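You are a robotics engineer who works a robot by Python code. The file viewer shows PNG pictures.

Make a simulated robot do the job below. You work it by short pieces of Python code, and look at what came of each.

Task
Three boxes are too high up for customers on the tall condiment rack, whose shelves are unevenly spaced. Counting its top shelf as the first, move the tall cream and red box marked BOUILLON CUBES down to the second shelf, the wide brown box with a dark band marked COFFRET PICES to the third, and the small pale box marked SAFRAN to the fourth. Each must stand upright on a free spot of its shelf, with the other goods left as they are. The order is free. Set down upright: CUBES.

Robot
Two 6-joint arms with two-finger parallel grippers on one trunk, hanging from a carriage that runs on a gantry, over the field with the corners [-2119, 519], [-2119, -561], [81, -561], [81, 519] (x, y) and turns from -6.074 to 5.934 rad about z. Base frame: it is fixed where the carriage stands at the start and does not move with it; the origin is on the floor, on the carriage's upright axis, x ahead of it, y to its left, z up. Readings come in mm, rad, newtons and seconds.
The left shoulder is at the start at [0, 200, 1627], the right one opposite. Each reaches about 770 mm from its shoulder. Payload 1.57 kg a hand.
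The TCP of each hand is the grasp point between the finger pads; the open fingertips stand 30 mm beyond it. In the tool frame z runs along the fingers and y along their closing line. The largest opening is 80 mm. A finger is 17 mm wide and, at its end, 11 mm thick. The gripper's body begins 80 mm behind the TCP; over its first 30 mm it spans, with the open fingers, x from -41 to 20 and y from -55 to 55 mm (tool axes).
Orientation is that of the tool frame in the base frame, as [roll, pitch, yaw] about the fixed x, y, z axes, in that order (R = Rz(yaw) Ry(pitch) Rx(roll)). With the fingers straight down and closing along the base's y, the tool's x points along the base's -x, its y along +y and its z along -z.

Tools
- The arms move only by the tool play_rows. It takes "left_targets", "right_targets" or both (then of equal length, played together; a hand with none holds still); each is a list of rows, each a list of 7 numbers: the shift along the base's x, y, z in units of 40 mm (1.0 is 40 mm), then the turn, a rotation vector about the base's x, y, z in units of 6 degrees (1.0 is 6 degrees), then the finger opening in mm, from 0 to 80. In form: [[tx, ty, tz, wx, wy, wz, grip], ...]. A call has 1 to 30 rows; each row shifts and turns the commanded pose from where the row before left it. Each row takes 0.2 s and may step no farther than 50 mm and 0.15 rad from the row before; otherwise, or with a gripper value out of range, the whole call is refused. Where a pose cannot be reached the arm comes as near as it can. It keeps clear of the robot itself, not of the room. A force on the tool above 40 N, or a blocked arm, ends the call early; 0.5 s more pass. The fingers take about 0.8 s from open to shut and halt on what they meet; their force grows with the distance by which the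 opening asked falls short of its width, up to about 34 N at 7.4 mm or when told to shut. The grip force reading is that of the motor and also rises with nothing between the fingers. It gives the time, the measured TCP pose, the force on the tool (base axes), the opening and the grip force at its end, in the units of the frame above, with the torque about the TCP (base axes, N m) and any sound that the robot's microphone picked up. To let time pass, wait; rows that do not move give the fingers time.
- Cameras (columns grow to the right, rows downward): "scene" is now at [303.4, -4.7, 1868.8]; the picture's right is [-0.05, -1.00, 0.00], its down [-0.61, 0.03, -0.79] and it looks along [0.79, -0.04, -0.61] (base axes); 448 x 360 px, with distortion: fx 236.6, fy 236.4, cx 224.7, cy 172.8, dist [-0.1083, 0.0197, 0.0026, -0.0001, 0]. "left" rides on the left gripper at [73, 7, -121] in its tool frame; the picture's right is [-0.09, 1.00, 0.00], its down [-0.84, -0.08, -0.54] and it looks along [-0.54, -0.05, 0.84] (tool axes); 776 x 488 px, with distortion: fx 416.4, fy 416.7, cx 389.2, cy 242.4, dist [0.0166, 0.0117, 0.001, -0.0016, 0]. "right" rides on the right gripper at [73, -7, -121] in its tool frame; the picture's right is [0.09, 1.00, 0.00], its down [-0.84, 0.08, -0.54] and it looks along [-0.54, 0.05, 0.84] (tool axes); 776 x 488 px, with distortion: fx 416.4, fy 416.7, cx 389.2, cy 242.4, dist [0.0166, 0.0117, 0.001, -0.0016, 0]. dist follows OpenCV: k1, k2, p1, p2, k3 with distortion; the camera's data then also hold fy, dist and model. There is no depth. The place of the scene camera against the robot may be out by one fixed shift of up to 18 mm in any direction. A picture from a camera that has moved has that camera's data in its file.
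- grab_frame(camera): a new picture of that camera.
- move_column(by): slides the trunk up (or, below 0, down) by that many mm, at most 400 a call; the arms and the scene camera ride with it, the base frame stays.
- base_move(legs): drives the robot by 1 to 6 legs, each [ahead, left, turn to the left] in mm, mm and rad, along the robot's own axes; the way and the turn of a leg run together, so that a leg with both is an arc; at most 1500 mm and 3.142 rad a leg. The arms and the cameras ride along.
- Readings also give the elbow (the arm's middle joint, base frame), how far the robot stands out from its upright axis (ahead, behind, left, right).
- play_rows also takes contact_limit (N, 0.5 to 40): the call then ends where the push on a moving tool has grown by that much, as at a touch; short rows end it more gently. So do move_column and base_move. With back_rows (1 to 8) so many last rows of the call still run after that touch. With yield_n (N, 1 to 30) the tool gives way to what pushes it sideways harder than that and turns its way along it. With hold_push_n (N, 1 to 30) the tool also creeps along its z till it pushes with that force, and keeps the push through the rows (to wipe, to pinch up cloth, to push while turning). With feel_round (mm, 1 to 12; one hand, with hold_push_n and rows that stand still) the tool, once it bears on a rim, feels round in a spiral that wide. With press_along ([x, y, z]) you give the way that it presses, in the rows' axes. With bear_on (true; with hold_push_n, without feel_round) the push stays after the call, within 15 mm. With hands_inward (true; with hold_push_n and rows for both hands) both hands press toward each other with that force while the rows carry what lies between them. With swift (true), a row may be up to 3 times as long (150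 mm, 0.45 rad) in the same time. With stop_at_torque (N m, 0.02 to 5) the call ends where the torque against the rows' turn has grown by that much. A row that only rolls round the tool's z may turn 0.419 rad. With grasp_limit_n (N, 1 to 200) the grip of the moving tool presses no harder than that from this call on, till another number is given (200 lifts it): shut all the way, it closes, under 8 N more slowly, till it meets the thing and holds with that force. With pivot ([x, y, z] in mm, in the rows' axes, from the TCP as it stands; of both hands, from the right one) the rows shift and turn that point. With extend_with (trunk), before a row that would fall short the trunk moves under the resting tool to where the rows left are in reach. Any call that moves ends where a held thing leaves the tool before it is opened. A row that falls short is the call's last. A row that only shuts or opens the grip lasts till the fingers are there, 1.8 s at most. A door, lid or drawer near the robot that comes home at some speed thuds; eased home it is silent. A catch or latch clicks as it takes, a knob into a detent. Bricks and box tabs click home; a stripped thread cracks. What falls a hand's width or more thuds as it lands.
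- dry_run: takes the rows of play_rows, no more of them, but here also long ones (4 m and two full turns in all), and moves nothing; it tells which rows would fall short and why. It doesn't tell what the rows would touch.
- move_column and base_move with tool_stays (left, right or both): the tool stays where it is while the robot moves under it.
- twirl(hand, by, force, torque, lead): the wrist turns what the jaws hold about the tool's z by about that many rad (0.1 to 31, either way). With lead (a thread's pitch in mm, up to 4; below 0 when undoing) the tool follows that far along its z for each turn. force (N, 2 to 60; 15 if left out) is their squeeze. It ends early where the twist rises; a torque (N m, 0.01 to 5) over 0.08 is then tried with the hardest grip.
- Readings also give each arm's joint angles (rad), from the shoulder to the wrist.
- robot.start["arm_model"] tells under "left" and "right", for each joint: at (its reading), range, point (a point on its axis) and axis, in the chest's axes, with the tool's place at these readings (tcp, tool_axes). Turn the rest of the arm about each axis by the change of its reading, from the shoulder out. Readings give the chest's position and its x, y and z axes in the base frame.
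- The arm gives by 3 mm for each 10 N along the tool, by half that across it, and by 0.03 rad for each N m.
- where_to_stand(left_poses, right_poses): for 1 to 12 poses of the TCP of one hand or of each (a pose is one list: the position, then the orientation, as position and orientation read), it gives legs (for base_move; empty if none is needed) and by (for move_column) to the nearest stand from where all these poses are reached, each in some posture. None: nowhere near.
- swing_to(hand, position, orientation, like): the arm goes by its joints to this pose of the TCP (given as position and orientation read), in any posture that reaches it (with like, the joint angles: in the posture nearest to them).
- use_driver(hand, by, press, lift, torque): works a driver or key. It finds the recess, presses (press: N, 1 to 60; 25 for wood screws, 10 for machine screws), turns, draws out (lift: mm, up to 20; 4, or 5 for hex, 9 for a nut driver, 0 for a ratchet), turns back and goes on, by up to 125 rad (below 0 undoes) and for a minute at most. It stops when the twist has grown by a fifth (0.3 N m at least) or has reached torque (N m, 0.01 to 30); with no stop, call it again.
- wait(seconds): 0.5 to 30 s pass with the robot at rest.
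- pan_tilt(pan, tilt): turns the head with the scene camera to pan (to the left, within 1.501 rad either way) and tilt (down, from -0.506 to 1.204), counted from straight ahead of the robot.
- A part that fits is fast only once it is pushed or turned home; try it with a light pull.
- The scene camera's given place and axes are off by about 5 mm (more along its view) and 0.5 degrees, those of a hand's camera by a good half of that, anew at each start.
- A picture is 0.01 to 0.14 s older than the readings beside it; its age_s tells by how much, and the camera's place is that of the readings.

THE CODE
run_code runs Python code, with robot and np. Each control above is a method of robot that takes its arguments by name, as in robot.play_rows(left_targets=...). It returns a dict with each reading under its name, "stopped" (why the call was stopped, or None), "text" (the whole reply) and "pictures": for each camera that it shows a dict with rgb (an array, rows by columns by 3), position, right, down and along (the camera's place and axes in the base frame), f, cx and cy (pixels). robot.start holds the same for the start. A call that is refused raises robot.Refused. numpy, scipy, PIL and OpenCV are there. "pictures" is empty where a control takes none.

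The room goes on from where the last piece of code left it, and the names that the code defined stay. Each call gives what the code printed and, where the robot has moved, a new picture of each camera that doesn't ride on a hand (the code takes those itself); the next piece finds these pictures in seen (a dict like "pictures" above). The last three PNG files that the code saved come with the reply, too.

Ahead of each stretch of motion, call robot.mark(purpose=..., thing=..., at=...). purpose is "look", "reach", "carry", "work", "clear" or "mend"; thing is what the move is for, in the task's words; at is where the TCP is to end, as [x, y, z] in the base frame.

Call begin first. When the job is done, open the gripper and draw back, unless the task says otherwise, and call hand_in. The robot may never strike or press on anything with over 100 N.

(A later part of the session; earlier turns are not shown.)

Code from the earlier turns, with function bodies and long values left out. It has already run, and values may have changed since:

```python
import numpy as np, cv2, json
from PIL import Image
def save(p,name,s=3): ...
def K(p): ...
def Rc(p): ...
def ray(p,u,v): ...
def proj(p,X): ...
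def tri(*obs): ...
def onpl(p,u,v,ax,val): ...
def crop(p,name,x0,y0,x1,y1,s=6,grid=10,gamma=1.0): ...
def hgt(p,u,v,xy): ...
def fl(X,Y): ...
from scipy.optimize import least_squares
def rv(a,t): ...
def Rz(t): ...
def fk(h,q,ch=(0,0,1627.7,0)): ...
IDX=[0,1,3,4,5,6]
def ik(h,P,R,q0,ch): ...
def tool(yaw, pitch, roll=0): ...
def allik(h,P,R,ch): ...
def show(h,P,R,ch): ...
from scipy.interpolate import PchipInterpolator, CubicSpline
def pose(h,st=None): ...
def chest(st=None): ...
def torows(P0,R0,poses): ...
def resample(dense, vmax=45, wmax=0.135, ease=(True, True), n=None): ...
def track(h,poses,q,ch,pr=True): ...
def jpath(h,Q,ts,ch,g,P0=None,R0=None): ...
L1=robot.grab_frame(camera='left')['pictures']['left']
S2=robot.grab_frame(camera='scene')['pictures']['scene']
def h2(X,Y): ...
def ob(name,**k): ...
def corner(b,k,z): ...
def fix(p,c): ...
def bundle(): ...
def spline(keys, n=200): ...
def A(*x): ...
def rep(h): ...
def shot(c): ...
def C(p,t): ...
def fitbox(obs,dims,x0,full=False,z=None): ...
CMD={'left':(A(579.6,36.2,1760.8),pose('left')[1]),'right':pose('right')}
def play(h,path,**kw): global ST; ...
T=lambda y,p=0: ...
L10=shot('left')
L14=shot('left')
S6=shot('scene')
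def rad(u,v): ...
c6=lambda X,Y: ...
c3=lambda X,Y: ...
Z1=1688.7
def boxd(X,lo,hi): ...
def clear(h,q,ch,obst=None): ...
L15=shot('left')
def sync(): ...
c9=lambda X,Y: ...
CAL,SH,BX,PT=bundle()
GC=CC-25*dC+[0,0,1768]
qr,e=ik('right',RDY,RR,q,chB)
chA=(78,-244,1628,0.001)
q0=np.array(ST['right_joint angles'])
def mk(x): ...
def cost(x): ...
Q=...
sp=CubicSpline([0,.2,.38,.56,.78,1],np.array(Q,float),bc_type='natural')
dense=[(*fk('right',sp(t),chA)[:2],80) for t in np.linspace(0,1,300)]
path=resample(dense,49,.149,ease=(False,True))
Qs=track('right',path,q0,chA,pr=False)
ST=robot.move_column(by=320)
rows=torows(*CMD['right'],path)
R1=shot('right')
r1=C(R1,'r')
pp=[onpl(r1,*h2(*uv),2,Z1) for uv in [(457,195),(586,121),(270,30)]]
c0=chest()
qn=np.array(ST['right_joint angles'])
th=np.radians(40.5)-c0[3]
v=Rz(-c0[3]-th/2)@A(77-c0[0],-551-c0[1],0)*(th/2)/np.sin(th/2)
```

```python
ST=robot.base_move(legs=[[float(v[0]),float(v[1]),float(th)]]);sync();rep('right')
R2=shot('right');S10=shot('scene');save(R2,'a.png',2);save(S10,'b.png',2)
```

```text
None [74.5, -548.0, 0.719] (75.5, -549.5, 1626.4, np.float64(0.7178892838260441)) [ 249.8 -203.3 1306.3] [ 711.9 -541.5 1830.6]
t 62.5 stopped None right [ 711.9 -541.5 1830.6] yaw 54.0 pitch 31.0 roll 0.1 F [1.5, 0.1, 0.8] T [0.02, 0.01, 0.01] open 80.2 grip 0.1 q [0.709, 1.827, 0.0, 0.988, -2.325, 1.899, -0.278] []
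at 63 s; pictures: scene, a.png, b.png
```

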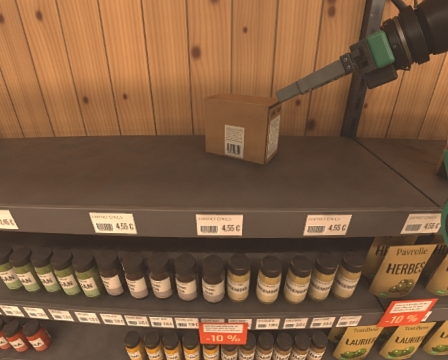

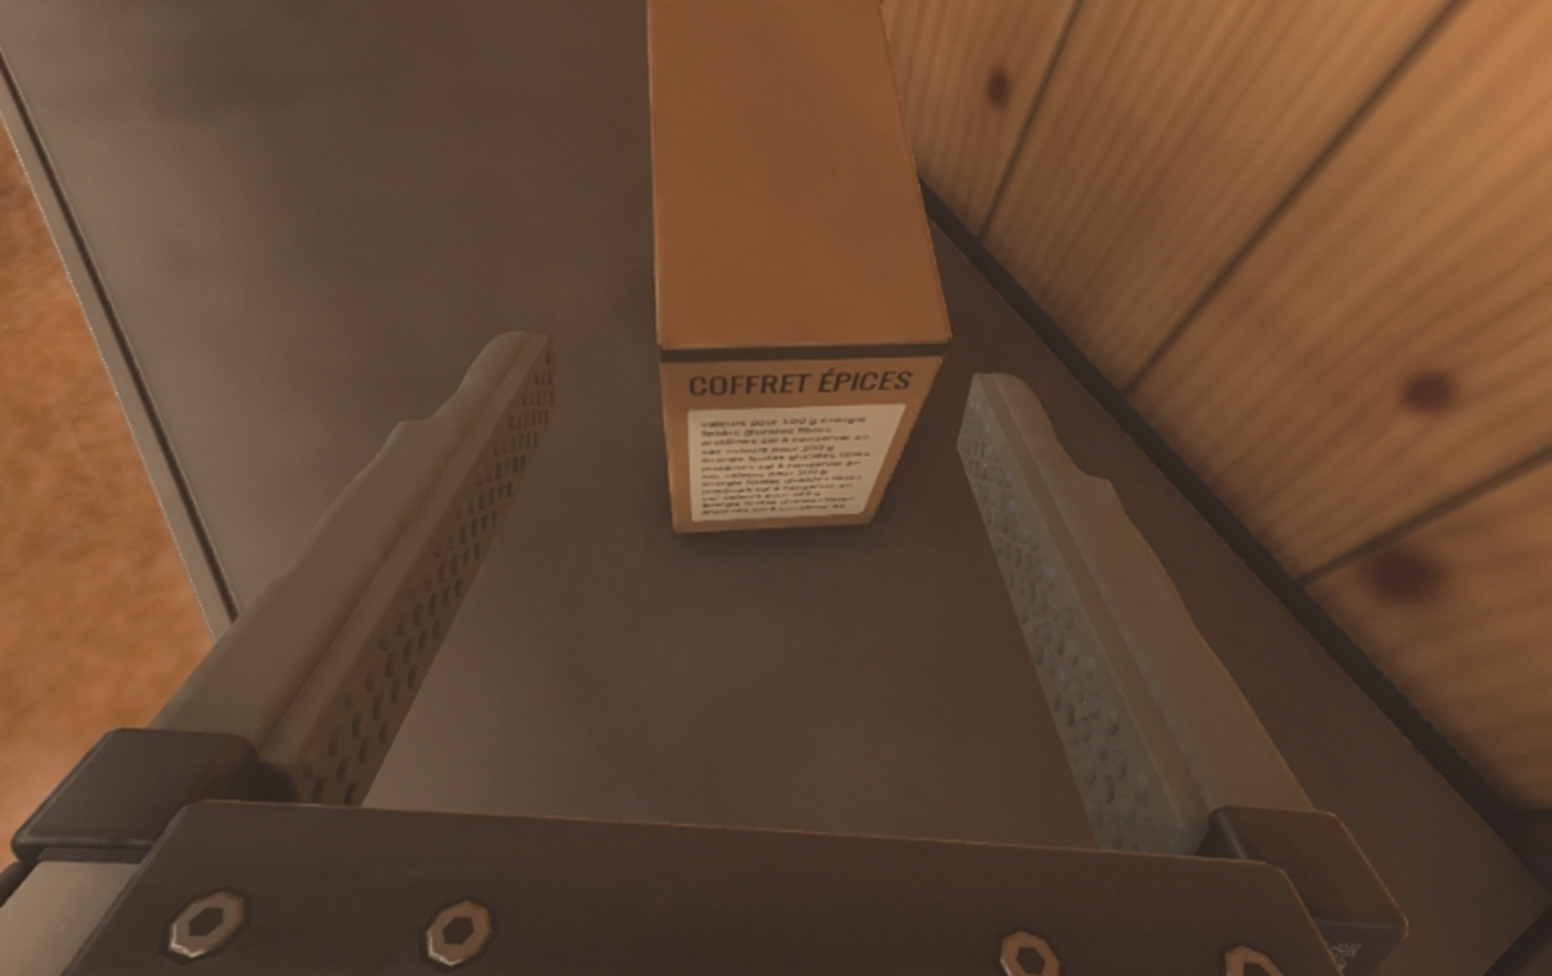

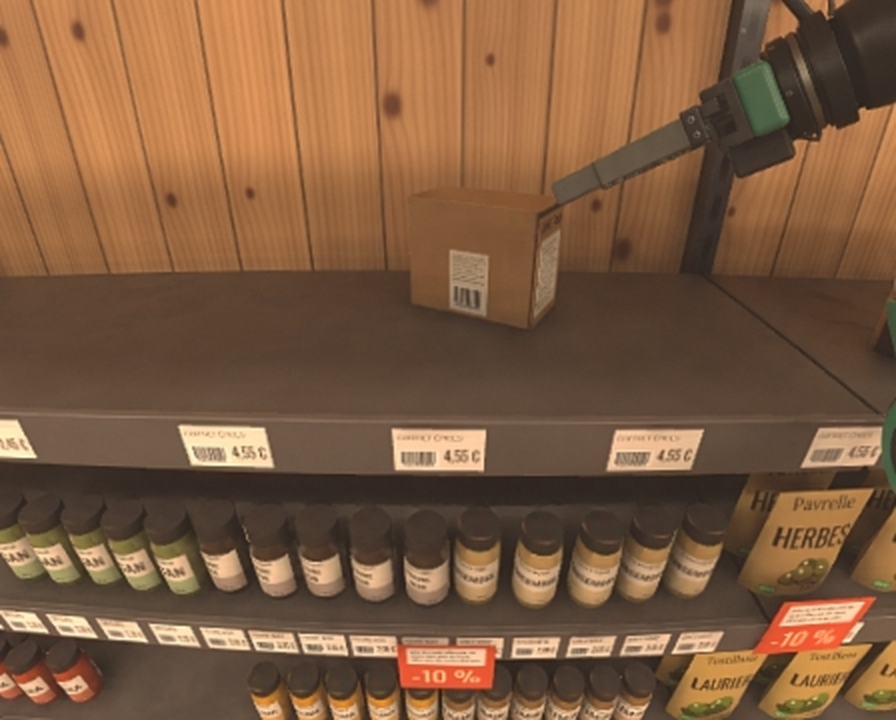

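```python
Pr,Rr=pose('right')
tipobs=[((8.5,-40.1,30),h2(551,336)),((8.5,40.1,30),h2(974,375)),((-8.5,-40.1,30),h2(555,400)),((-8.5,40.1,30),h2(958,440))]
for nm,cam in (('nom',R2),('cal',C(R2,'r'))):
    print(nm,[(proj(cam,Pr+Rr@A(*k))[0]-uv).round(1).tolist() for k,uv in tipobs])
    for k,uv in tipobs:
        o,d=ray(cam,*uv);o=Rr.T@(o-Pr);d=Rr.T@d;print('   ',k,(o+d*(k[0]-o[0])/d[0]).round(1),(o+d*(30-o[2])/d[2]).round(1))
crop(R2,'a.png',220,130,520,280,5,20)
```

```text
nom [[11.5, -2.7], [4.0, -4.7], [11.3, 4.3], [3.0, -0.1]]
    (8.5, -40.1, 30) [  8.5 -43.7  26.5] [  7.  -44.6  30. ]
    (8.5, 40.1, 30) [ 8.5 37.5 25.2] [ 6.4 39.  30. ]
    (-8.5, -40.1, 30) [ -8.5 -45.3  33. ] [ -6.9 -44.5  30. ]
    (-8.5, 40.1, 30) [-8.5 38.8 29.8] [-8.6 38.9 30. ]
cal [[7.3, -0.4], [-1.4, -2.2], [7.1, 6.4], [-2.2, 2.2]]
    (8.5, -40.1, 30) [  8.5 -42.7  29.1] [  8.1 -42.9  30. ]
    (8.5, 40.1, 30) [ 8.5 40.3 28.1] [ 7.6 40.9 30. ]
    (-8.5, -40.1, 30) [ -8.5 -44.1  35.1] [ -5.8 -42.8  30. ]
    (-8.5, 40.1, 30) [-8.5 41.5 32.1] [-7.4 40.8 30. ]
at 63 s; pictures: a.png
```

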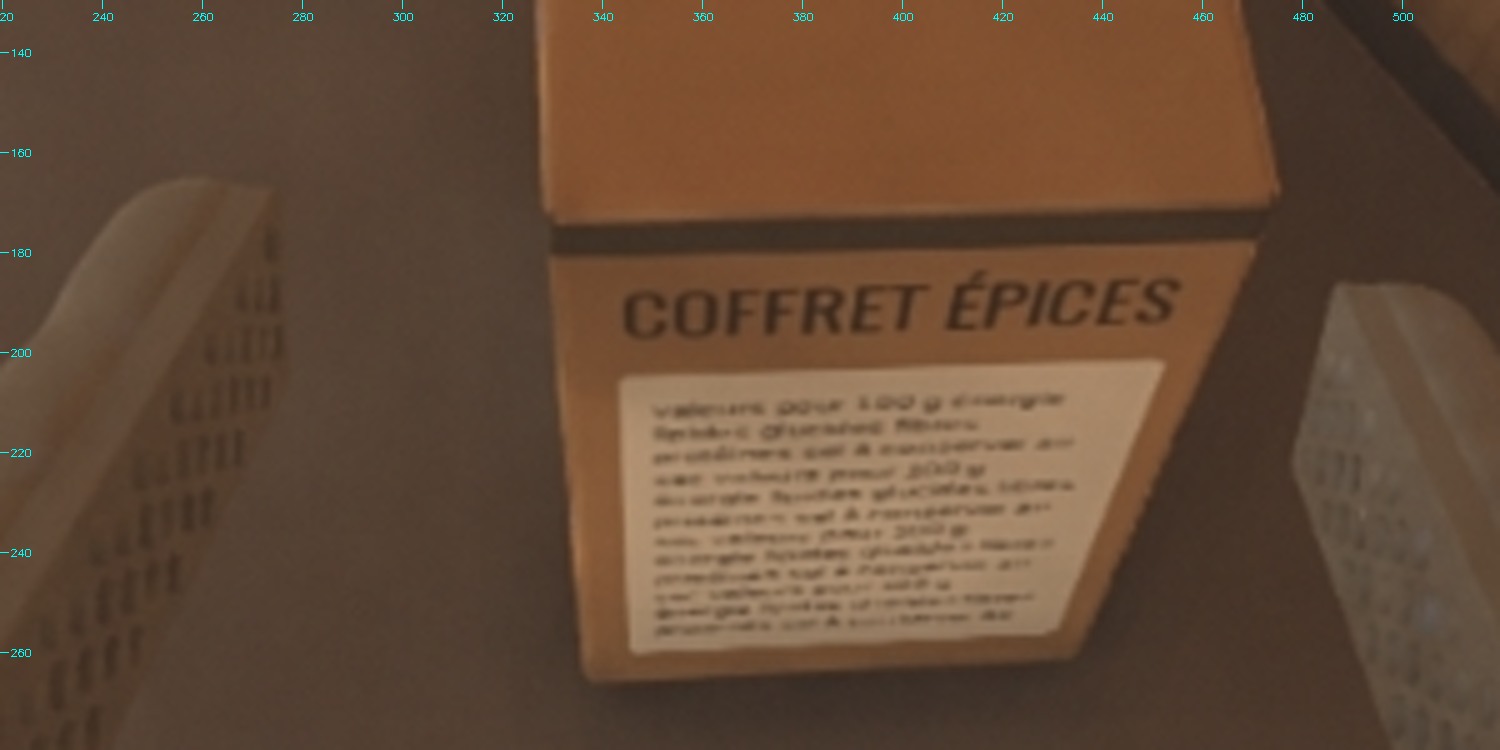

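```python
CAL['r']=CAL['r']+A(1.0,0,0,0,0,0)
r2=C(R2,'r');r1=C(R1,'r')
def fitC(views,x0):
    def f(x):
        b=[x[0],x[1],x[2],126.9,x[4],x[5]];res=[]
        for cam,k,uv in views:
            if k[0]==0:
                a=proj(cam,[corner(b,('C',s,k[1],k[2]),x[3]) for s in(-1,1)]);t=(a[1]-a[0])/np.linalg.norm(a[1]-a[0]);d=A(*uv)-a[0];res.append(t[0]*d[1]-t[1]*d[0])
            else: res+=list(proj(cam,corner(b,('C',*k),x[3]))[0]-uv)
        return np.r_[res,(x[3]-1688)/1.5,(x[5]-107.7)/1]
    s=least_squares(f,x0);print(s.x,s.fun.round(1));return s.x
V2=[(r2,(-1,1,1),(329,173)),(r2,(-1,-1,1),(476,169)),(r2,(-1,1,0),(336.5,266)),(r2,(-1,-1,0),(434.7,261)),(r2,(0,1,1),(323.3,0)),(r2,(0,-1,1),(441,0))]
V1=[(r1,(-1,1,0),h2(457,195)),(r1,(-1,-1,0),h2(586,121)),(r1,(1,1,0),h2(270,30))]
xa=fitC(V2,[779,-444,62,1688,69,107.7]);xb=fitC(V2+V1,xa)
CC=A(xa[0],xa[1],0);yc=xa[2];dC=A(np.cos(np.radians(yc)),np.sin(np.radians(yc)),0)
GC=CC-25*dC+[0,0,1768]
qn=np.array(ST['right_joint angles']);pf,rf,_=fk('right',qn,chest());print('model err',pf-Pr)
for pit in (29,30,31,32):
    q,e=ik('right',GC+(pf-Pr),T(yc,pit),[.6,1.8,0,.6,-2,1.4,-.6],chest());print(pit,q[IDX],round(e,1),clear('right',q,chest()))
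```

```text
[ 780.84 -450.21   61.67 1689.05   70.19  108.85] [-0.1 -0.1  0.3  0.8 -0.3 -0.7  0.5 -0.3 -0.3  0.8  0.7  1.2]
[ 780.77 -449.53   61.75 1688.93   70.55  108.53] [-1.1 -0.5 -0.4  0.3 -1.  -1.3  0.2 -1.   0.8  1.5  0.5 -0.7  2.  -2.4  4.5  1.   0.6  0.8]
model err [-0.12  1.37  1.42]
29 [ 0.6   1.81  0.58 -2.34  1.58 -0.6 ] 0.0 {'elbow': 41, 'fore': 18, 'wrist': 96, 'body': 83, 'tips': 58, 'cam': 184}
30 [ 0.6   1.84  0.51 -2.36  1.57 -0.62] 0.0 {'elbow': 49, 'fore': 26, 'wrist': 98, 'body': 85, 'tips': 57, 'cam': 185}
31 [ 0.59  1.89  0.42 -2.37  1.55 -0.65] 0.0 {'elbow': 60, 'fore': 38, 'wrist': 100, 'body': 86, 'tips': 57, 'cam': 187}
32 [ 0.59  1.96  0.25 -2.38  1.49 -0.71] 0.5 {'elbow': 81, 'fore': 58, 'wrist': 101, 'body': 87, 'tips': 56, 'cam': 188}
at 63 s; pictures: none, as the robot has not moved
```

```python
RC=T(yc,30)
PREC=GC-86*RC[:,2]
path=resample(spline([(*CMD['right'],80),(PREC,RC,80)]),20,.06)
Qs=track('right',path,qn,chest());print([clear('right',q,chest()) for q in Qs][-1])
robot.mark(purpose='reach',thing='COFFRET PICES box',at=[float(v) for v in GC])
play('right',path)
R3=shot('right');save(R3,'a.png',2)
```

```text
[ 716. -541. 1827.] tip [ 731. -520. 1812.] q [ 0.72  1.82  0.96 -2.3   1.88 -0.31] el [ 492. -700. 1734.] wr [ 606. -700. 1942.] 
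[ 725. -539. 1819.] tip [ 738. -517. 1804.] q [ 0.73  1.83  0.86 -2.26  1.84 -0.4 ] el [ 491. -703. 1736.] wr [ 624. -705. 1933.] 
[ 731. -538. 1813.] tip [ 744. -516. 1798.] q [ 0.74  1.84  0.78 -2.24  1.81 -0.47] el [ 490. -705. 1739.] wr [ 636. -708. 1926.] 
[ 734. -538. 1811.] tip [ 746. -515. 1796.] q [ 0.74  1.85  0.74 -2.23  1.79 -0.5 ] el [ 489. -706. 1741.] wr [ 641. -709. 1924.] 
{'elbow': 48, 'fore': 30, 'wrist': 45, 'body': 123, 'tips': 99, 'cam': 163}
t 63.9 stopped None right [ 734.4 -538.  1812.8] yaw 61.8 pitch 30.0 roll -0.2 F [-0.2, 0.5, -0.1] T [0.01, 0.01, -0.02] open 80.2 grip 0.0 q [0.737, 1.868, 0.0, 0.698, -2.236, 1.777, -0.515] []
at 64 s; pictures: scene, a.png
```

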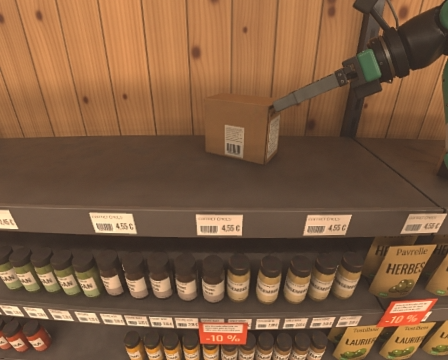

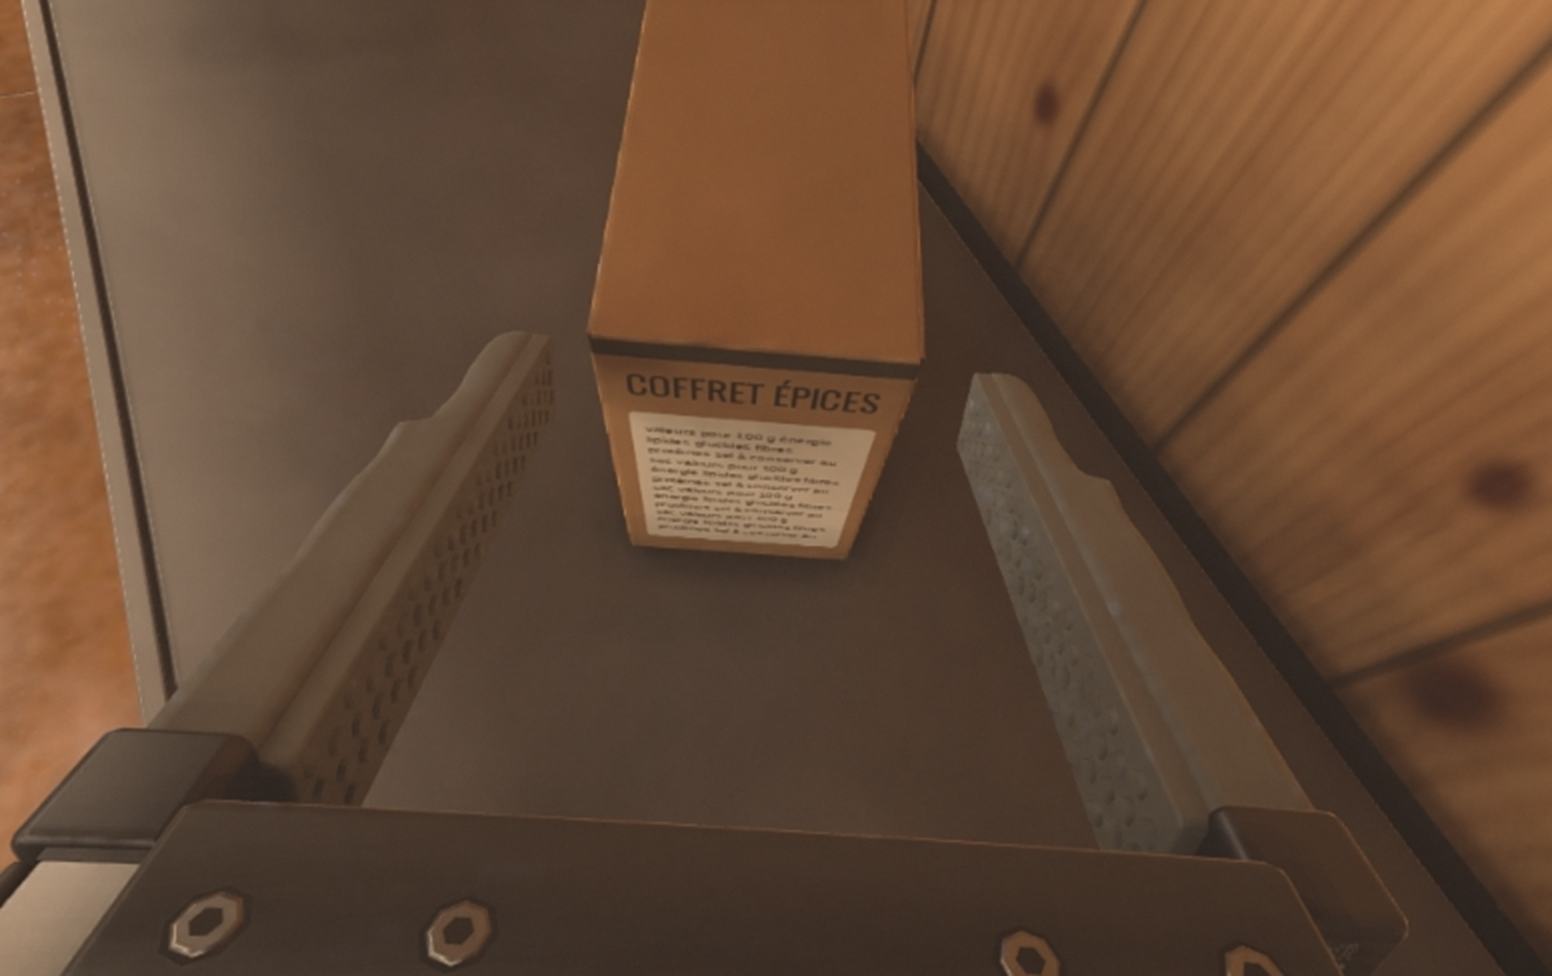

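```python
r3=C(R3,'r');Pr,Rr=pose('right')
V3=[(r3,(-1,1,1),h2(587,336)),(r3,(-1,-1,1),h2(925,363)),(r3,(-1,1,0),h2(632,545)),(r3,(-1,-1,0),h2(847,560)),(r3,(0,1,1),h2(643,0)),(r3,(0,-1,1),h2(908,0))]
xc=fitC(V3,xa)
b=[xc[0],xc[1],xc[2],126.9,xc[4],xc[5]]
cs=[Rr.T@(corner(b,('C',s,t,1),xc[3])-Pr) for s in(-1,1) for t in(1,-1)];print(np.array(cs))
lat=(cs[0][1]+cs[1][1])/2;print('lateral',lat)
Pc,Rc_=CMD['right']
tgt=Pc+87*Rc_[:,2]+lat*Rc_[:,1]
path=resample(spline([(Pc,Rc_,80),(Pc+15*Rc_[:,2]+lat*Rc_[:,1],Rc_,80),(tgt,Rc_,80)]),14)
qn=np.array(ST['right_joint angles']);pf=fk('right',qn,chest())[0]
Qs=track('right',[(P+pf-Pr,R,g) for P,R,g in path],qn,chest());print([clear('right',q,chest())['fore'] for q in Qs])
d=robot.dry_run(right_targets=torows(Pc,Rc_,path))['text'];print(d)
if abs(lat)<3 and 'every row' in d:
    play('right',path)
    R4=shot('right');save(R4,'a.png',2)
```

```text
[ 777.84 -449.03   62.28 1689.14   70.1   108.85] [ 0.1  0.4  0.4  0.1 -1.1 -0.2 -0.  -0.7 -0.8  0.5  0.8  1.2]
[[  4.56 -38.33  37.87]
 [  5.19  31.76  38.42]
 [ 67.91 -39.77 147.81]
 [ 68.54  30.32 148.37]]
lateral -3.2835548290290895
[ 735. -531. 1809.] tip [ 747. -508. 1794.] q [ 0.72  1.84  0.74 -2.24  1.78 -0.5 ] el [ 490. -702. 1740.] wr [ 643. -703. 1921.] 
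[ 738. -520. 1802.] tip [ 751. -497. 1787.] q [ 0.7   1.82  0.76 -2.27  1.77 -0.49] el [ 492. -694. 1734.] wr [ 646. -691. 1914.] 
[ 743. -509. 1795.] tip [ 755. -486. 1780.] q [ 0.67  1.81  0.75 -2.29  1.74 -0.5 ] el [ 493. -687. 1730.] wr [ 650. -680. 1908.] 
[ 748. -498. 1788.] tip [ 760. -475. 1773.] q [ 0.65  1.8   0.74 -2.31  1.72 -0.51] el [ 494. -680. 1727.] wr [ 655. -669. 1901.] 
[ 753. -488. 1781.] tip [ 766. -465. 1766.] q [ 0.63  1.79  0.7  -2.33  1.68 -0.53] el [ 494. -674. 1726.] wr [ 661. -659. 1894.] 
[ 760. -478. 1775.] tip [ 772. -455. 1760.] q [ 0.61  1.8   0.65 -2.35  1.64 -0.56] el [ 492. -668. 1728.] wr [ 667. -649. 1887.] 
[ 765. -471. 1770.] tip [ 777. -449. 1755.] q [ 0.6   1.81  0.6  -2.36  1.61 -0.58] el [ 491. -665. 1731.] wr [ 672. -643. 1883.] 
[ 767. -469. 1768.] tip [ 779. -446. 1753.] q [ 0.59  1.82  0.57 -2.36  1.59 -0.59] el [ 490. -664. 1733.] wr [ 674. -640. 1881.] 
[28, 23, 19, 17, 16, 17, 19, 21]
every row is in reach
at 64 s; pictures: scene
```

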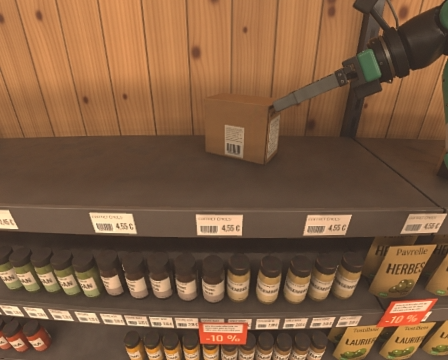

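```python
def tipmid(cam,P,R):
    ys=[]
    for k,uv in tipobs:
        o,d=ray(cam,*uv);o=R.T@(o-P);d=R.T@d;ys.append((o+d*(30-o[2])/d[2])[1])
    return np.mean(ys),ys
print(tipmid(r3,Pr,Rr), Rr.T@(R3['position']-Pr), Rr.T@Rc(R3))
crop(R3,'a.png',240,130,520,290,5,20)
```

```text
(np.float64(-1.8863418219600554), [np.float64(-43.6563267454471), np.float64(39.85749755355162), np.float64(-43.59003497072531), np.float64(39.84349687478058)]) [  73.79   -8.17 -121.04] [[ 0.09 -0.84 -0.54]
 [ 1.    0.08  0.05]
 [ 0.   -0.54  0.84]]
at 64 s; pictures: a.png
```

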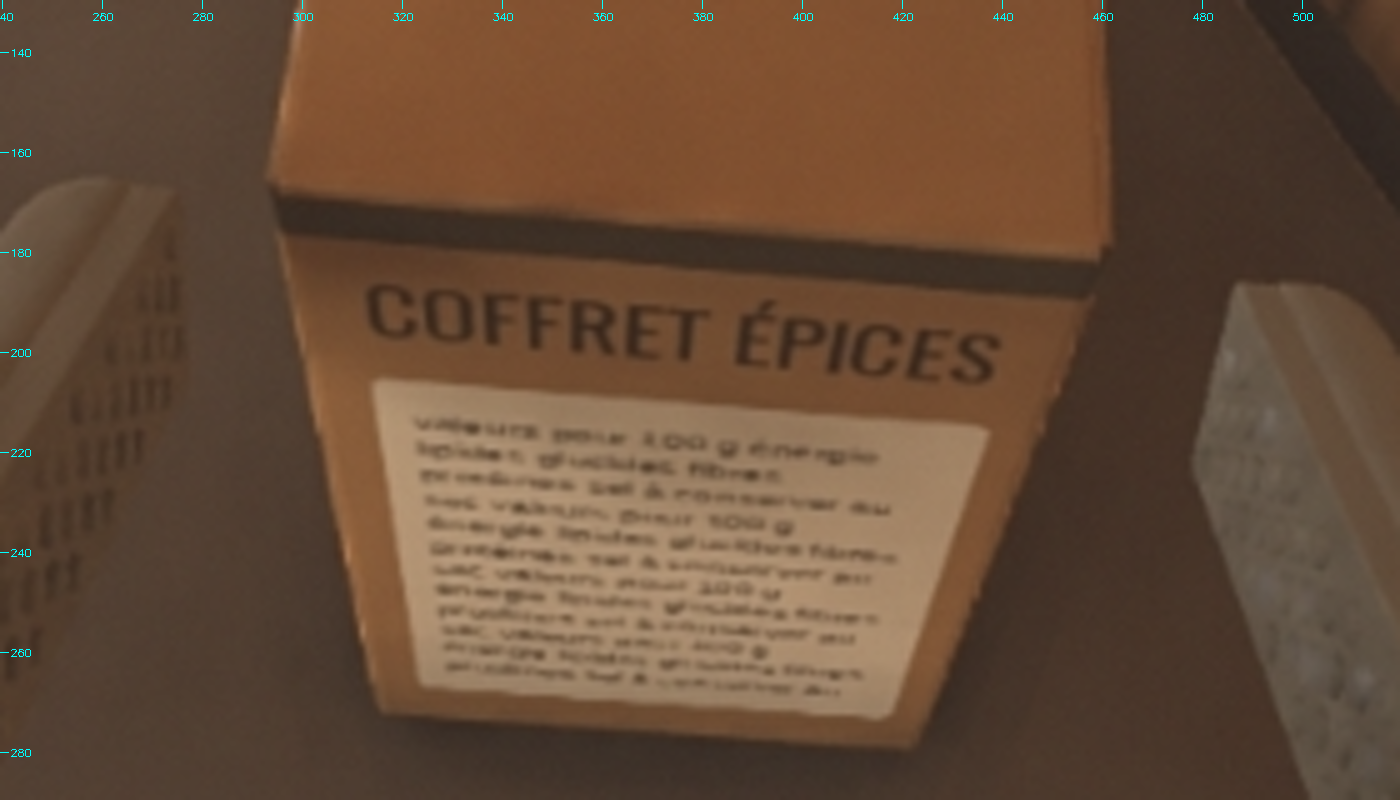

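```python
z_,y_=Rc_[:,2],Rc_[:,1]
tgt=Pc+87*z_-2.0*y_+[0,0,2]
path=resample(spline([(Pc,Rc_,80),(Pc+12*z_-1.4*y_+[0,0,3],Rc_,80),(Pc+45*z_-1.7*y_+[0,0,9],Rc_,80),(tgt,Rc_,80)]),15)
Qs=track('right',[(P+pf-Pr,R,g) for P,R,g in path],qn,chest(),pr=False);print([clear('right',q,chest())['fore'] for q in Qs],np.array(Qs)[:,3])
d=robot.dry_run(right_targets=torows(Pc,Rc_,path))['text'];print(d)
if 'every row' in d:
    play('right',path)
    R4=shot('right');save(R4,'a.png',2)
```

```text
[31, 32, 34, 35, 34, 31, 28, 26] [0.72 0.68 0.62 0.57 0.54 0.52 0.52 0.52]
every row is in reach
t 66.2 stopped None right [ 768.1 -469.6 1771.8] yaw 61.6 pitch 30.1 roll -0.1 F [0.4, -0.7, -0.5] T [0.0, 0.01, 0.0] open 80.2 grip 0.1 q [0.592, 1.85, 0.0, 0.499, -2.36, 1.564, -0.614] []
at 66 s; pictures: scene, a.png
```

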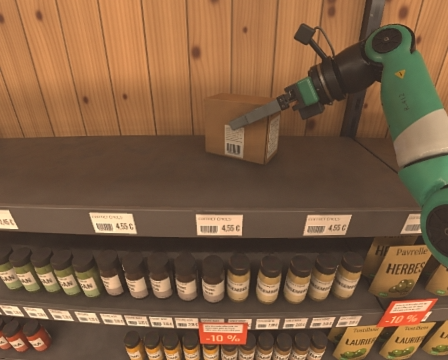

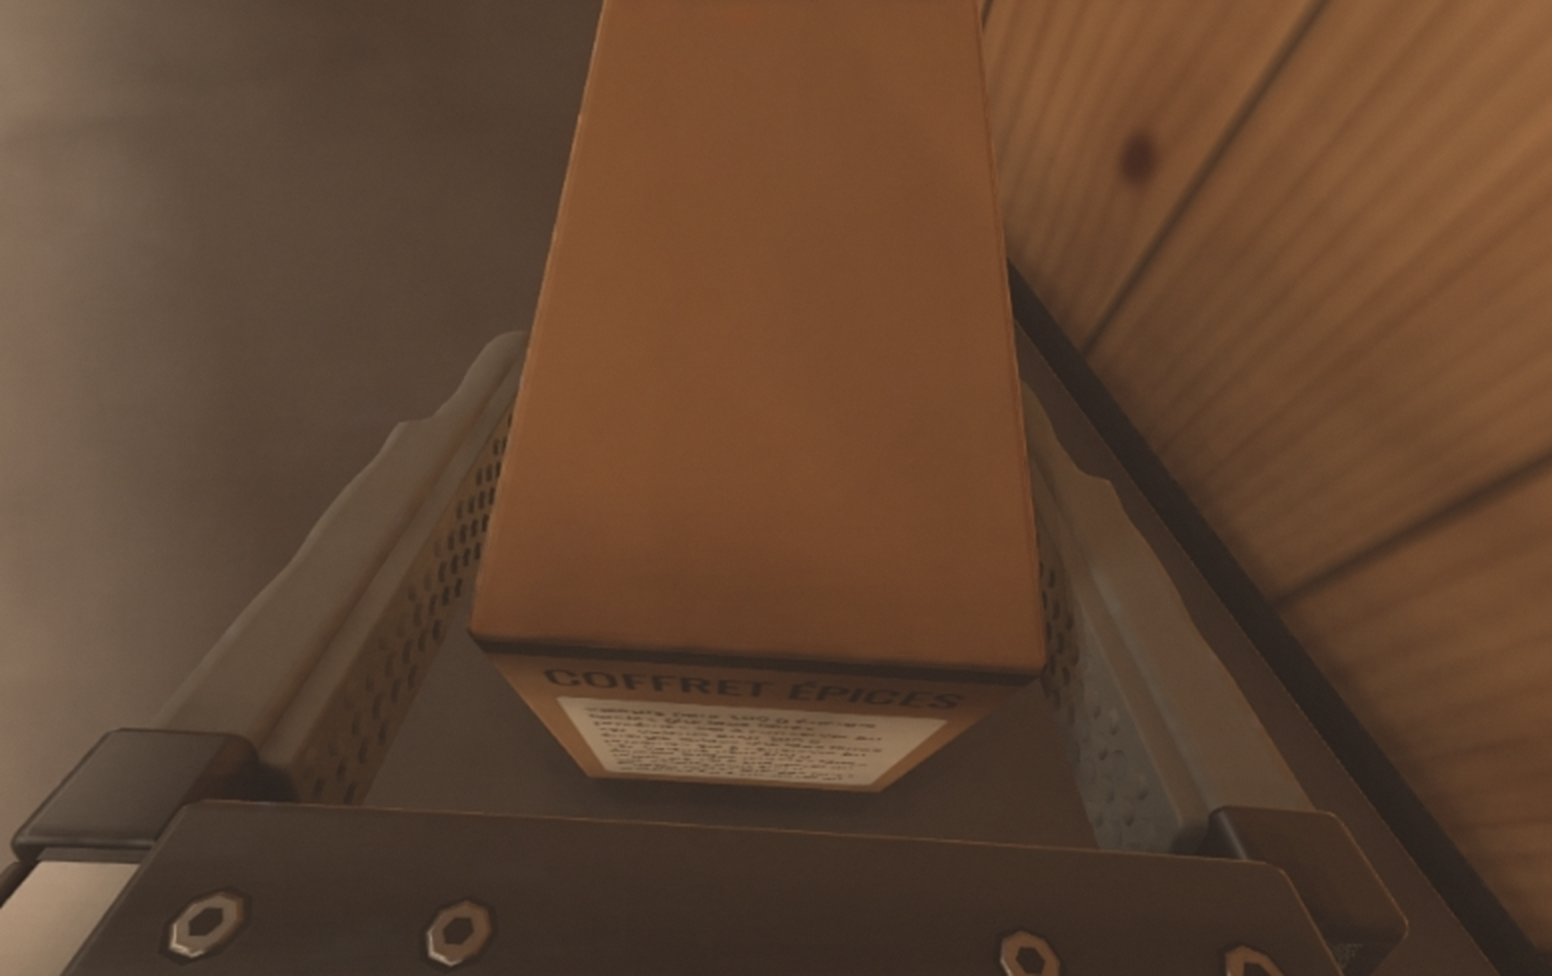

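```python
play('right',[(*CMD['right'],0)],grasp_limit_n=28)
R5=shot('right');save(R5,'a.png',1)
Pg,Rg=pose('right');GZ=Pg[2]-Z1
xd=fitC([(C(R4,'r'),(-1,1,1),h2(470,632)),(C(R4,'r'),(-1,-1,1),h2(1046,668)),(C(R4,'r'),(-1,1,0),h2(588,776)),(C(R4,'r'),(-1,-1,0),h2(882,792)),(C(R4,'r'),(0,1,1),h2(602,0)),(C(R4,'r'),(0,-1,1),h2(980,0))],xc)
BOXP=np.array([Rg.T@(corner([xd[0],xd[1],xd[2],126.9,70,108],('C',a,b,c),Z1)-Pg) for a in(-1,1) for b in(-1,1) for c in(0,1)]);print(GZ,BOXP.round())
Pc,Rc_=CMD['right'];qn=np.array(ST['right_joint angles']);pf=fk('right',qn,chest())[0];c0=chest()
lift=resample(spline([(Pc,Rc_,0),(Pc+[-5,-1,12],Rc_,0),(Pc+[-16,-2,26],Rc_,0)]),14)
Qs=track('right',[(P+pf-Pg,R,g) for P,R,g in lift],qn,c0);print([clear('right',q,c0)['fore'] for q in Qs]);ql=Qs[-1]
print(robot.dry_run(right_targets=torows(Pc,Rc_,lift))['text'])
th=-c0[3];v=Rz(-c0[3]-th/2)@A(35-c0[0],50-c0[1],0)*(th/2)/np.sin(th/2);print(v,th)
for f in np.linspace(0,1,9):
    a=f*th;d=Rz(c0[3])@(Rz(a/2)@v)*f*np.sinc(a/2/np.pi);c=(c0[0]+d[0],c0[1]+d[1],c0[2],c0[3]+a);p_,R_,pts=fk('right',ql,c);B=p_+BOXP@R_.T
    print(np.round(c[:2]),p_.round(),'box max x',B[:,0].max().round(),'min z',B[:,2].min().round(),clear('right',ql,c))
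chC=c
```

```text
t 67.1 stopped None right [ 768.1 -469.8 1771.7] yaw 61.7 pitch 30.1 roll -0.1 F [0.0, -0.8, 0.0] T [0.15, -0.11, 0.01] open 68.4 grip 26.8 q [0.592, 1.848, 0.0, 0.501, -2.36, 1.564, -0.614] []
[ 778.01 -449.75   62.02 1690.18   68.87  109.49] [-0.5  0.9  1.4  0.8 -0.7 -1.7 -1.1 -2.  -1.3  1.2  1.5  1.8]
83.0 [[-92.  35.   6.]
 [  1.  35. -48.]
 [-93. -35.   6.]
 [  1. -35. -48.]
 [-29.  34. 116.]
 [ 65.  34.  62.]
 [-29. -36. 116.]
 [ 65. -36.  62.]]
[ 766. -470. 1773.] tip [ 778. -447. 1758.] q [ 0.59  1.85  0.52 -2.36  1.58 -0.6 ] el [ 487. -665. 1741.] wr [ 674. -642. 1886.] 
[ 760. -471. 1785.] tip [ 772. -448. 1770.] q [ 0.59  1.87  0.52 -2.36  1.59 -0.59] el [ 484. -666. 1748.] wr [ 667. -643. 1897.] 
[ 755. -472. 1791.] tip [ 767. -449. 1776.] q [ 0.59  1.87  0.55 -2.36  1.62 -0.57] el [ 484. -665. 1749.] wr [ 662. -643. 1904.] 
[ 752. -472. 1794.] tip [ 764. -449. 1779.] q [ 0.59  1.87  0.57 -2.36  1.63 -0.55] el [ 484. -665. 1748.] wr [ 659. -643. 1906.] 
[28, 35, 36, 36]
every row is in reach
[176.71 588.43   0.  ] -0.7183125912255722
[  76. -550.] [ 752. -472. 1794.] box max x 823.0 min z 1711.0 {'elbow': 55, 'fore': 36, 'wrist': 111, 'body': 109, 'tips': 82, 'cam': 210}
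[  47. -479.] [ 728. -462. 1794.] box max x 803.0 min z 1711.0 {'elbow': 91, 'fore': 67, 'wrist': 123, 'body': 109, 'tips': 82, 'cam': 210}
[  25. -405.] [ 704. -449. 1794.] box max x 785.0 min z 1711.0 {'elbow': 126, 'fore': 96, 'wrist': 123, 'body': 109, 'tips': 82, 'cam': 210}
[   9. -330.] [ 682. -435. 1794.] box max x 766.0 min z 1711.0 {'elbow': 158, 'fore': 123, 'wrist': 123, 'body': 109, 'tips': 82, 'cam': 210}
[   1. -254.] [ 662. -418. 1794.] box max x 749.0 min z 1711.0 {'elbow': 187, 'fore': 148, 'wrist': 123, 'body': 109, 'tips': 82, 'cam': 210}
[  -1. -177.] [ 642. -400. 1794.] box max x 732.0 min z 1711.0 {'elbow': 212, 'fore': 170, 'wrist': 124, 'body': 109, 'tips': 82, 'cam': 210}
[   4. -100.] [ 625. -380. 1794.] box max x 716.0 min z 1711.0 {'elbow': 233, 'fore': 190, 'wrist': 128, 'body': 109, 'tips': 82, 'cam': 211}
[ 16. -24.] [ 609. -359. 1794.] box max x 702.0 min z 1711.0 {'elbow': 249, 'fore': 207, 'wrist': 134, 'body': 112, 'tips': 82, 'cam': 213}
[35. 50.] [ 596. -336. 1794.] box max x 688.0 min z 1711.0 {'elbow': 261, 'fore': 221, 'wrist': 141, 'body': 119, 'tips': 82, 'cam': 216}
at 67 s; pictures: scene, a.png
```

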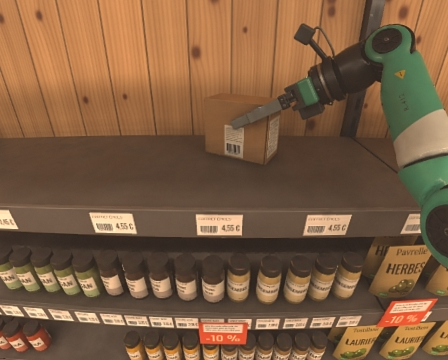

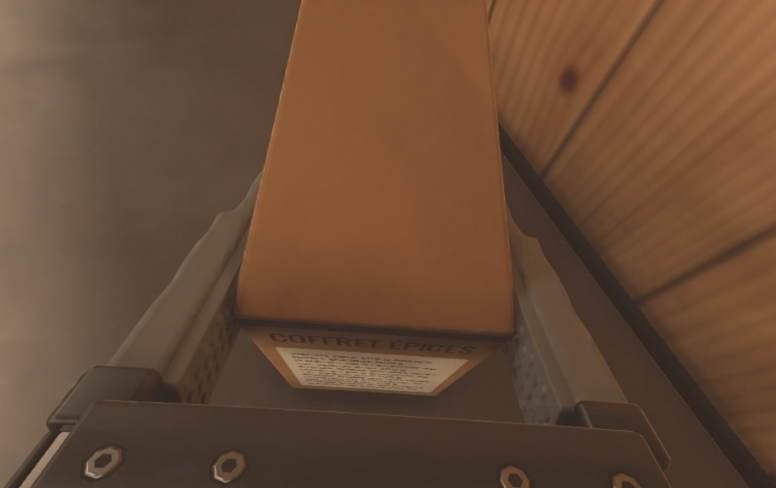

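```python
PC=A(648,-35,1152+GZ)
robot.mark(purpose='carry',thing='COFFRET PICES box to the third shelf',at=[float(x) for x in PC])
play('right',lift)
R6=shot('right');save(R6,'a.png',1)
```

```text
t 68.5 stopped None right [ 752.7 -471.6 1795.5] yaw 61.8 pitch 30.2 roll -0.1 F [-2.0, -0.1, -3.9] T [-0.1, 0.03, -0.02] open 68.7 grip 26.8 q [0.59, 1.909, 0.0, 0.492, -2.363, 1.604, -0.578] []
at 69 s; pictures: scene, a.png
```

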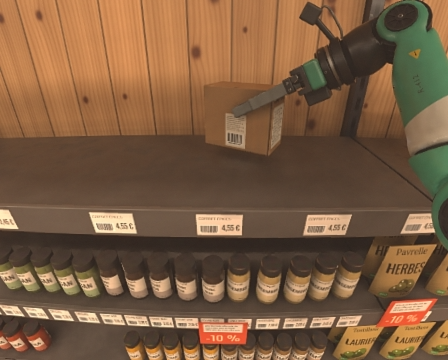

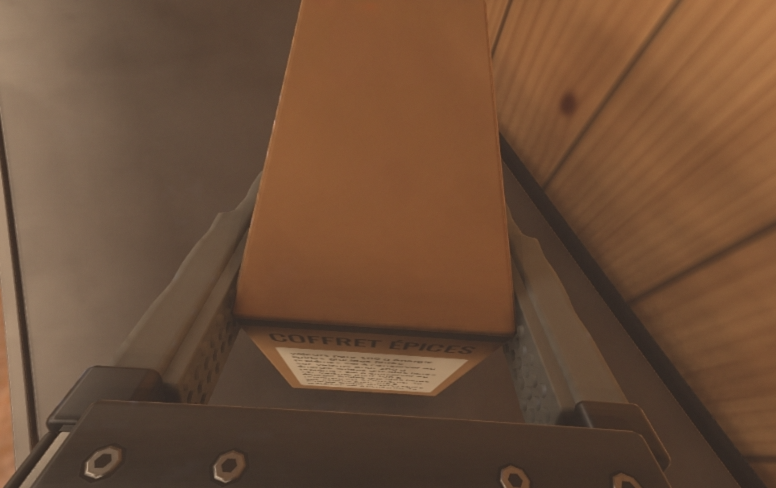

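```python
ST=robot.base_move(legs=[[float(v[0]),float(v[1]),float(th)]]);sync();rep('right')
R7=shot('right');save(R7,'a.png',1)
print(np.abs(R7['rgb'][320:400,230:520].astype(int)-R6['rgb'][320:400,230:520]).mean())
Pc,Rc_=CMD['right'];qn=np.array(ST['right_joint angles']);c0=chest()
PT_=30.1
keys=[(Pc,Rc_,0),(A(520,-345,1797),T(17,25),0),(A(455,-345,1775),T(14,20),0),(A(445,-320,1680),T(15,20),0),(A(445,-245,1480),T(20,26),0),(A(448,-150,1310),T(25,PT_),0),(A(490,-110,1268),T(25,PT_),0),(PC+[-25,-12,28],T(25,PT_),0),(PC+[0,0,14],T(25,PT_),0)]
path=resample(spline(keys),42,.1)
Qs=track('right',path,qn,c0)
print([((P+BOXP@R.T)[:,0].max().round(),(P+BOXP@R.T)[:,2].min().round(),(P+BOXP@R.T)[:,2].max().round()) for P,R,g in path])
print(len(path),robot.dry_run(right_targets=torows(Pc,Rc_,path))['text'])
```

```text
None [33.8, 50.8, 0.004] (30.2, 54.1, 1626.8, np.float64(0.0010999995563336555)) [ 390.6  200.1 1306.3] [ 593.8 -331.2 1796.2]
t 72.0 stopped None right [ 593.8 -331.2 1796.2] yaw 20.7 pitch 30.3 roll -0.2 F [0.4, -1.1, -3.4] T [-0.05, 0.08, -0.03] open 68.7 grip 26.7 q [0.59, 1.909, 0.0, 0.492, -2.363, 1.602, -0.578] []
14.823491379310346
[ 576. -336. 1797.] tip [ 601. -327. 1782.] q [ 0.62  1.79  0.78 -2.33  1.71 -0.46] el [ 265. -313. 1726.] wr [ 391. -403. 1906.] 
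[ 537. -344. 1797.] tip [ 562. -336. 1784.] q [ 0.69  1.65  1.15 -2.24  1.83 -0.29] el [ 261. -336. 1685.] wr [ 344. -406. 1896.] 
[ 496. -345. 1794.] tip [ 523. -337. 1782.] q [ 0.77  1.55  1.45 -2.15  1.9  -0.13] el [ 249. -355. 1655.] wr [ 297. -401. 1883.] 
[ 459. -345. 1780.] tip [ 486. -338. 1769.] q [ 0.84  1.44  1.71 -2.05  1.93  0.01] el [ 233. -373. 1622.] wr [ 254. -396. 1857.] 
[ 449. -338. 1742.] tip [ 476. -331. 1732.] q [ 0.86  1.32  1.87 -2.02  1.94  0.04] el [ 228. -373. 1583.] wr [ 244. -390. 1819.] 
[ 446. -327. 1703.] tip [ 473. -320. 1693.] q [ 0.84  1.18  2.   -2.03  1.94  0.04] el [ 226. -364. 1544.] wr [ 241. -381. 1780.] 
[ 445. -315. 1664.] tip [ 472. -308. 1654.] q [ 0.82  1.05  2.11 -2.05  1.93  0.02] el [ 222. -350. 1506.] wr [ 241. -371. 1742.] 
[ 445. -303. 1626.] tip [ 472. -295. 1615.] q [ 0.79  0.93  2.19 -2.08  1.92 -0.03] el [ 215. -332. 1472.] wr [ 243. -361. 1706.] 
[ 445. -289. 1588.] tip [ 472. -281. 1577.] q [ 0.76  0.81  2.24 -2.12  1.91 -0.09] el [ 206. -312. 1441.] wr [ 245. -350. 1672.] 
[ 445. -275. 1550.] tip [ 471. -266. 1538.] q [ 0.72  0.69  2.28 -2.16  1.89 -0.16] el [ 194. -290. 1414.] wr [ 249. -338. 1640.] 
[ 445. -259. 1513.] tip [ 471. -250. 1500.] q [ 0.68  0.57  2.3  -2.21  1.85 -0.24] el [ 179. -266. 1390.] wr [ 252. -326. 1607.] 
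[ 445. -243. 1475.] tip [ 470. -234. 1462.] q [ 0.64  0.45  2.31 -2.26  1.8  -0.32] el [ 160. -242. 1369.] wr [ 255. -312. 1575.] 
[ 445. -226. 1439.] tip [ 470. -216. 1425.] q [ 0.59  0.34  2.3  -2.31  1.73 -0.41] el [ 140. -219. 1352.] wr [ 259. -298. 1542.] 
[ 445. -207. 1403.] tip [ 470. -197. 1389.] q [ 0.54  0.24  2.27 -2.35  1.64 -0.5 ] el [ 119. -198. 1340.] wr [ 262. -284. 1509.] 
[ 446. -188. 1367.] tip [ 470. -177. 1353.] q [ 0.48  0.15  2.22 -2.39  1.54 -0.57] el [  99. -181. 1332.] wr [ 266. -267. 1477.] 
[ 447. -166. 1333.] tip [ 471. -156. 1318.] q [ 0.41  0.07  2.16 -2.43  1.42 -0.63] el [  81. -167. 1327.] wr [ 270. -248. 1445.] 
[ 451. -143. 1300.] tip [ 474. -132. 1285.] q [ 0.32  0.01  2.09 -2.48  1.27 -0.67] el [  65. -157. 1324.] wr [ 274. -225. 1413.] 
[ 473. -122. 1275.] tip [ 497. -111. 1260.] q [ 0.22  0.03  1.94 -2.52  1.12 -0.67] el [  73. -155. 1325.] wr [ 297. -204. 1388.] 
[ 506. -100. 1267.] tip [ 529.  -89. 1252.] q [ 0.12  0.12  1.8  -2.58  1.03 -0.62] el [  99. -154. 1330.] wr [ 330. -182. 1380.] 
[ 542.  -82. 1266.] tip [ 566.  -71. 1251.] q [ 0.06  0.23  1.65 -2.62  0.96 -0.58] el [ 132. -151. 1340.] wr [ 366. -164. 1379.] 
[ 579.  -66. 1265.] tip [ 603.  -55. 1250.] q [ 0.01  0.35  1.46 -2.64  0.88 -0.57] el [ 167. -146. 1354.] wr [ 403. -148. 1378.] 
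[ 617.  -50. 1264.] tip [ 640.  -39. 1248.] q [-0.03  0.49  1.22 -2.63  0.77 -0.59] el [ 203. -140. 1376.] wr [ 440. -132. 1376.] 
[ 639.  -39. 1256.] tip [ 662.  -28. 1241.] q [-0.05  0.59  1.01 -2.59  0.67 -0.65] el [ 227. -135. 1394.] wr [ 462. -122. 1368.] 
[ 648.  -35. 1249.] tip [ 672.  -24. 1234.] q [-0.06  0.64  0.89 -2.55  0.6  -0.7 ] el [ 239. -132. 1405.] wr [ 472. -117. 1362.] 
[(np.float64(670.0), np.float64(1713.0), np.float64(1823.0)), (np.float64(634.0), np.float64(1711.0), np.float64(1828.0)), (np.float64(597.0), np.float64(1707.0), np.float64(1829.0)), (np.float64(563.0), np.float64(1691.0), np.float64(1819.0)), (np.float64(553.0), np.float64(1653.0), np.float64(1782.0)), (np.float64(550.0), np.float64(1614.0), np.float64(1743.0)), (np.float64(550.0), np.float64(1575.0), np.float64(1704.0)), (np.float64(549.0), np.float64(1537.0), np.float64(1665.0)), (np.float64(548.0), np.float64(1500.0), np.float64(1625.0)), (np.float64(546.0), np.float64(1463.0), np.float64(1585.0)), (np.float64(544.0), np.float64(1426.0), np.float64(1545.0)), (np.float64(543.0), np.float64(1390.0), np.float64(1506.0)), (np.float64(541.0), np.float64(1354.0), np.float64(1468.0)), (np.float64(540.0), np.float64(1318.0), np.float64(1431.0)), (np.float64(540.0), np.float64(1284.0), np.float64(1394.0)), (np.float64(540.0), np.float64(1250.0), np.float64(1358.0)), (np.float64(543.0), np.float64(1217.0), np.float64(1326.0)), (np.float64(566.0), np.float64(1192.0), np.float64(1300.0)), (np.float64(598.0), np.float64(1184.0), np.float64(1292.0)), (np.float64(635.0), np.float64(1183.0), np.float64(1291.0)), (np.float64(672.0), np.float64(1182.0), np.float64(1290.0)), (np.float64(709.0), np.float64(1180.0), np.float64(1289.0)), (np.float64(731.0), np.float64(1172.0), np.float64(1281.0)), (np.float64(740.0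), np.float64(1166.0), np.float64(1274.0))]
24 every row is in reach
at 72 s; pictures: scene, a.png
```

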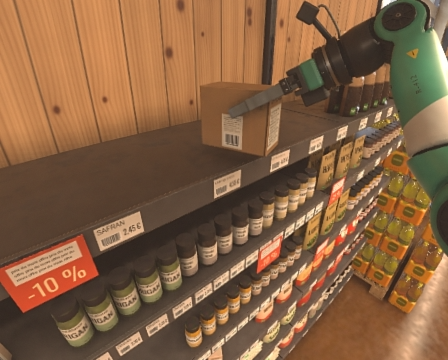

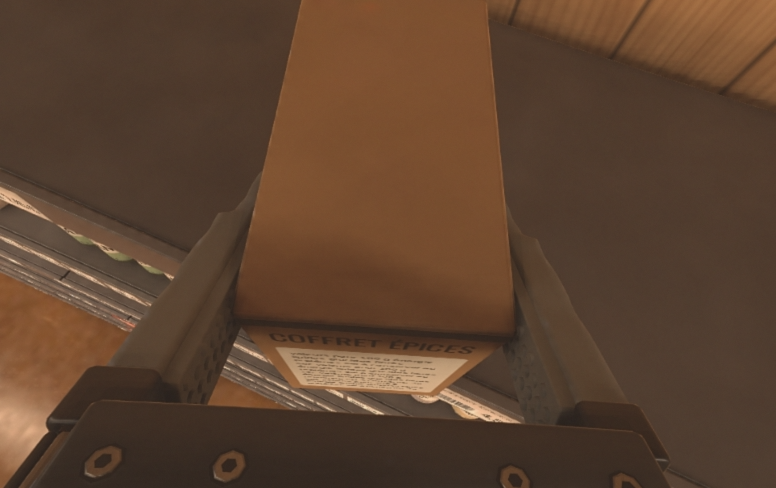

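```python
S11=shot('scene')
def overlay(S,H,t,box,name,win,s=8):
    sc=C(S,'s');hc=C(H,t);x0,y0,x1,y1=win
    im=cv2.resize((255*(S['rgb'][y0:y1,x0:x1]/255.)**.6).astype(np.uint8),None,fx=s,fy=s,interpolation=cv2.INTER_CUBIC)
    V=np.array([hc['position']+Rc(hc)@A(a,b,c) for a in box[0] for b in box[1] for c in box[2]]);uv=(proj(sc,V)-[x0,y0]+.5)*s
    for i in range(8):
        for j in (1,2,4):
            if not i&j: cv2.line(im,tuple(int(z) for z in uv[i]),tuple(int(z) for z in uv[i|j]),(0,255,0),1)
    return im
box=[(-13,13),(-13,13),(-26,0)]
ims=[overlay(S2,L1,'l',box,'',(85,100,165,180),6),overlay(S6,L14,'l',box,'',(110,75,190,155),6),overlay(S11,R7,'r',box,'',(275,0,355,80),6)]
Image.fromarray(np.hstack(ims)).save('a.png')
crop(L10,'b.png',230,230,560,400,4,20)
crop(L15,'c.png',480,20,776,260,4,20)
```

```text
at 72 s; pictures: a.png, b.png, c.png
```

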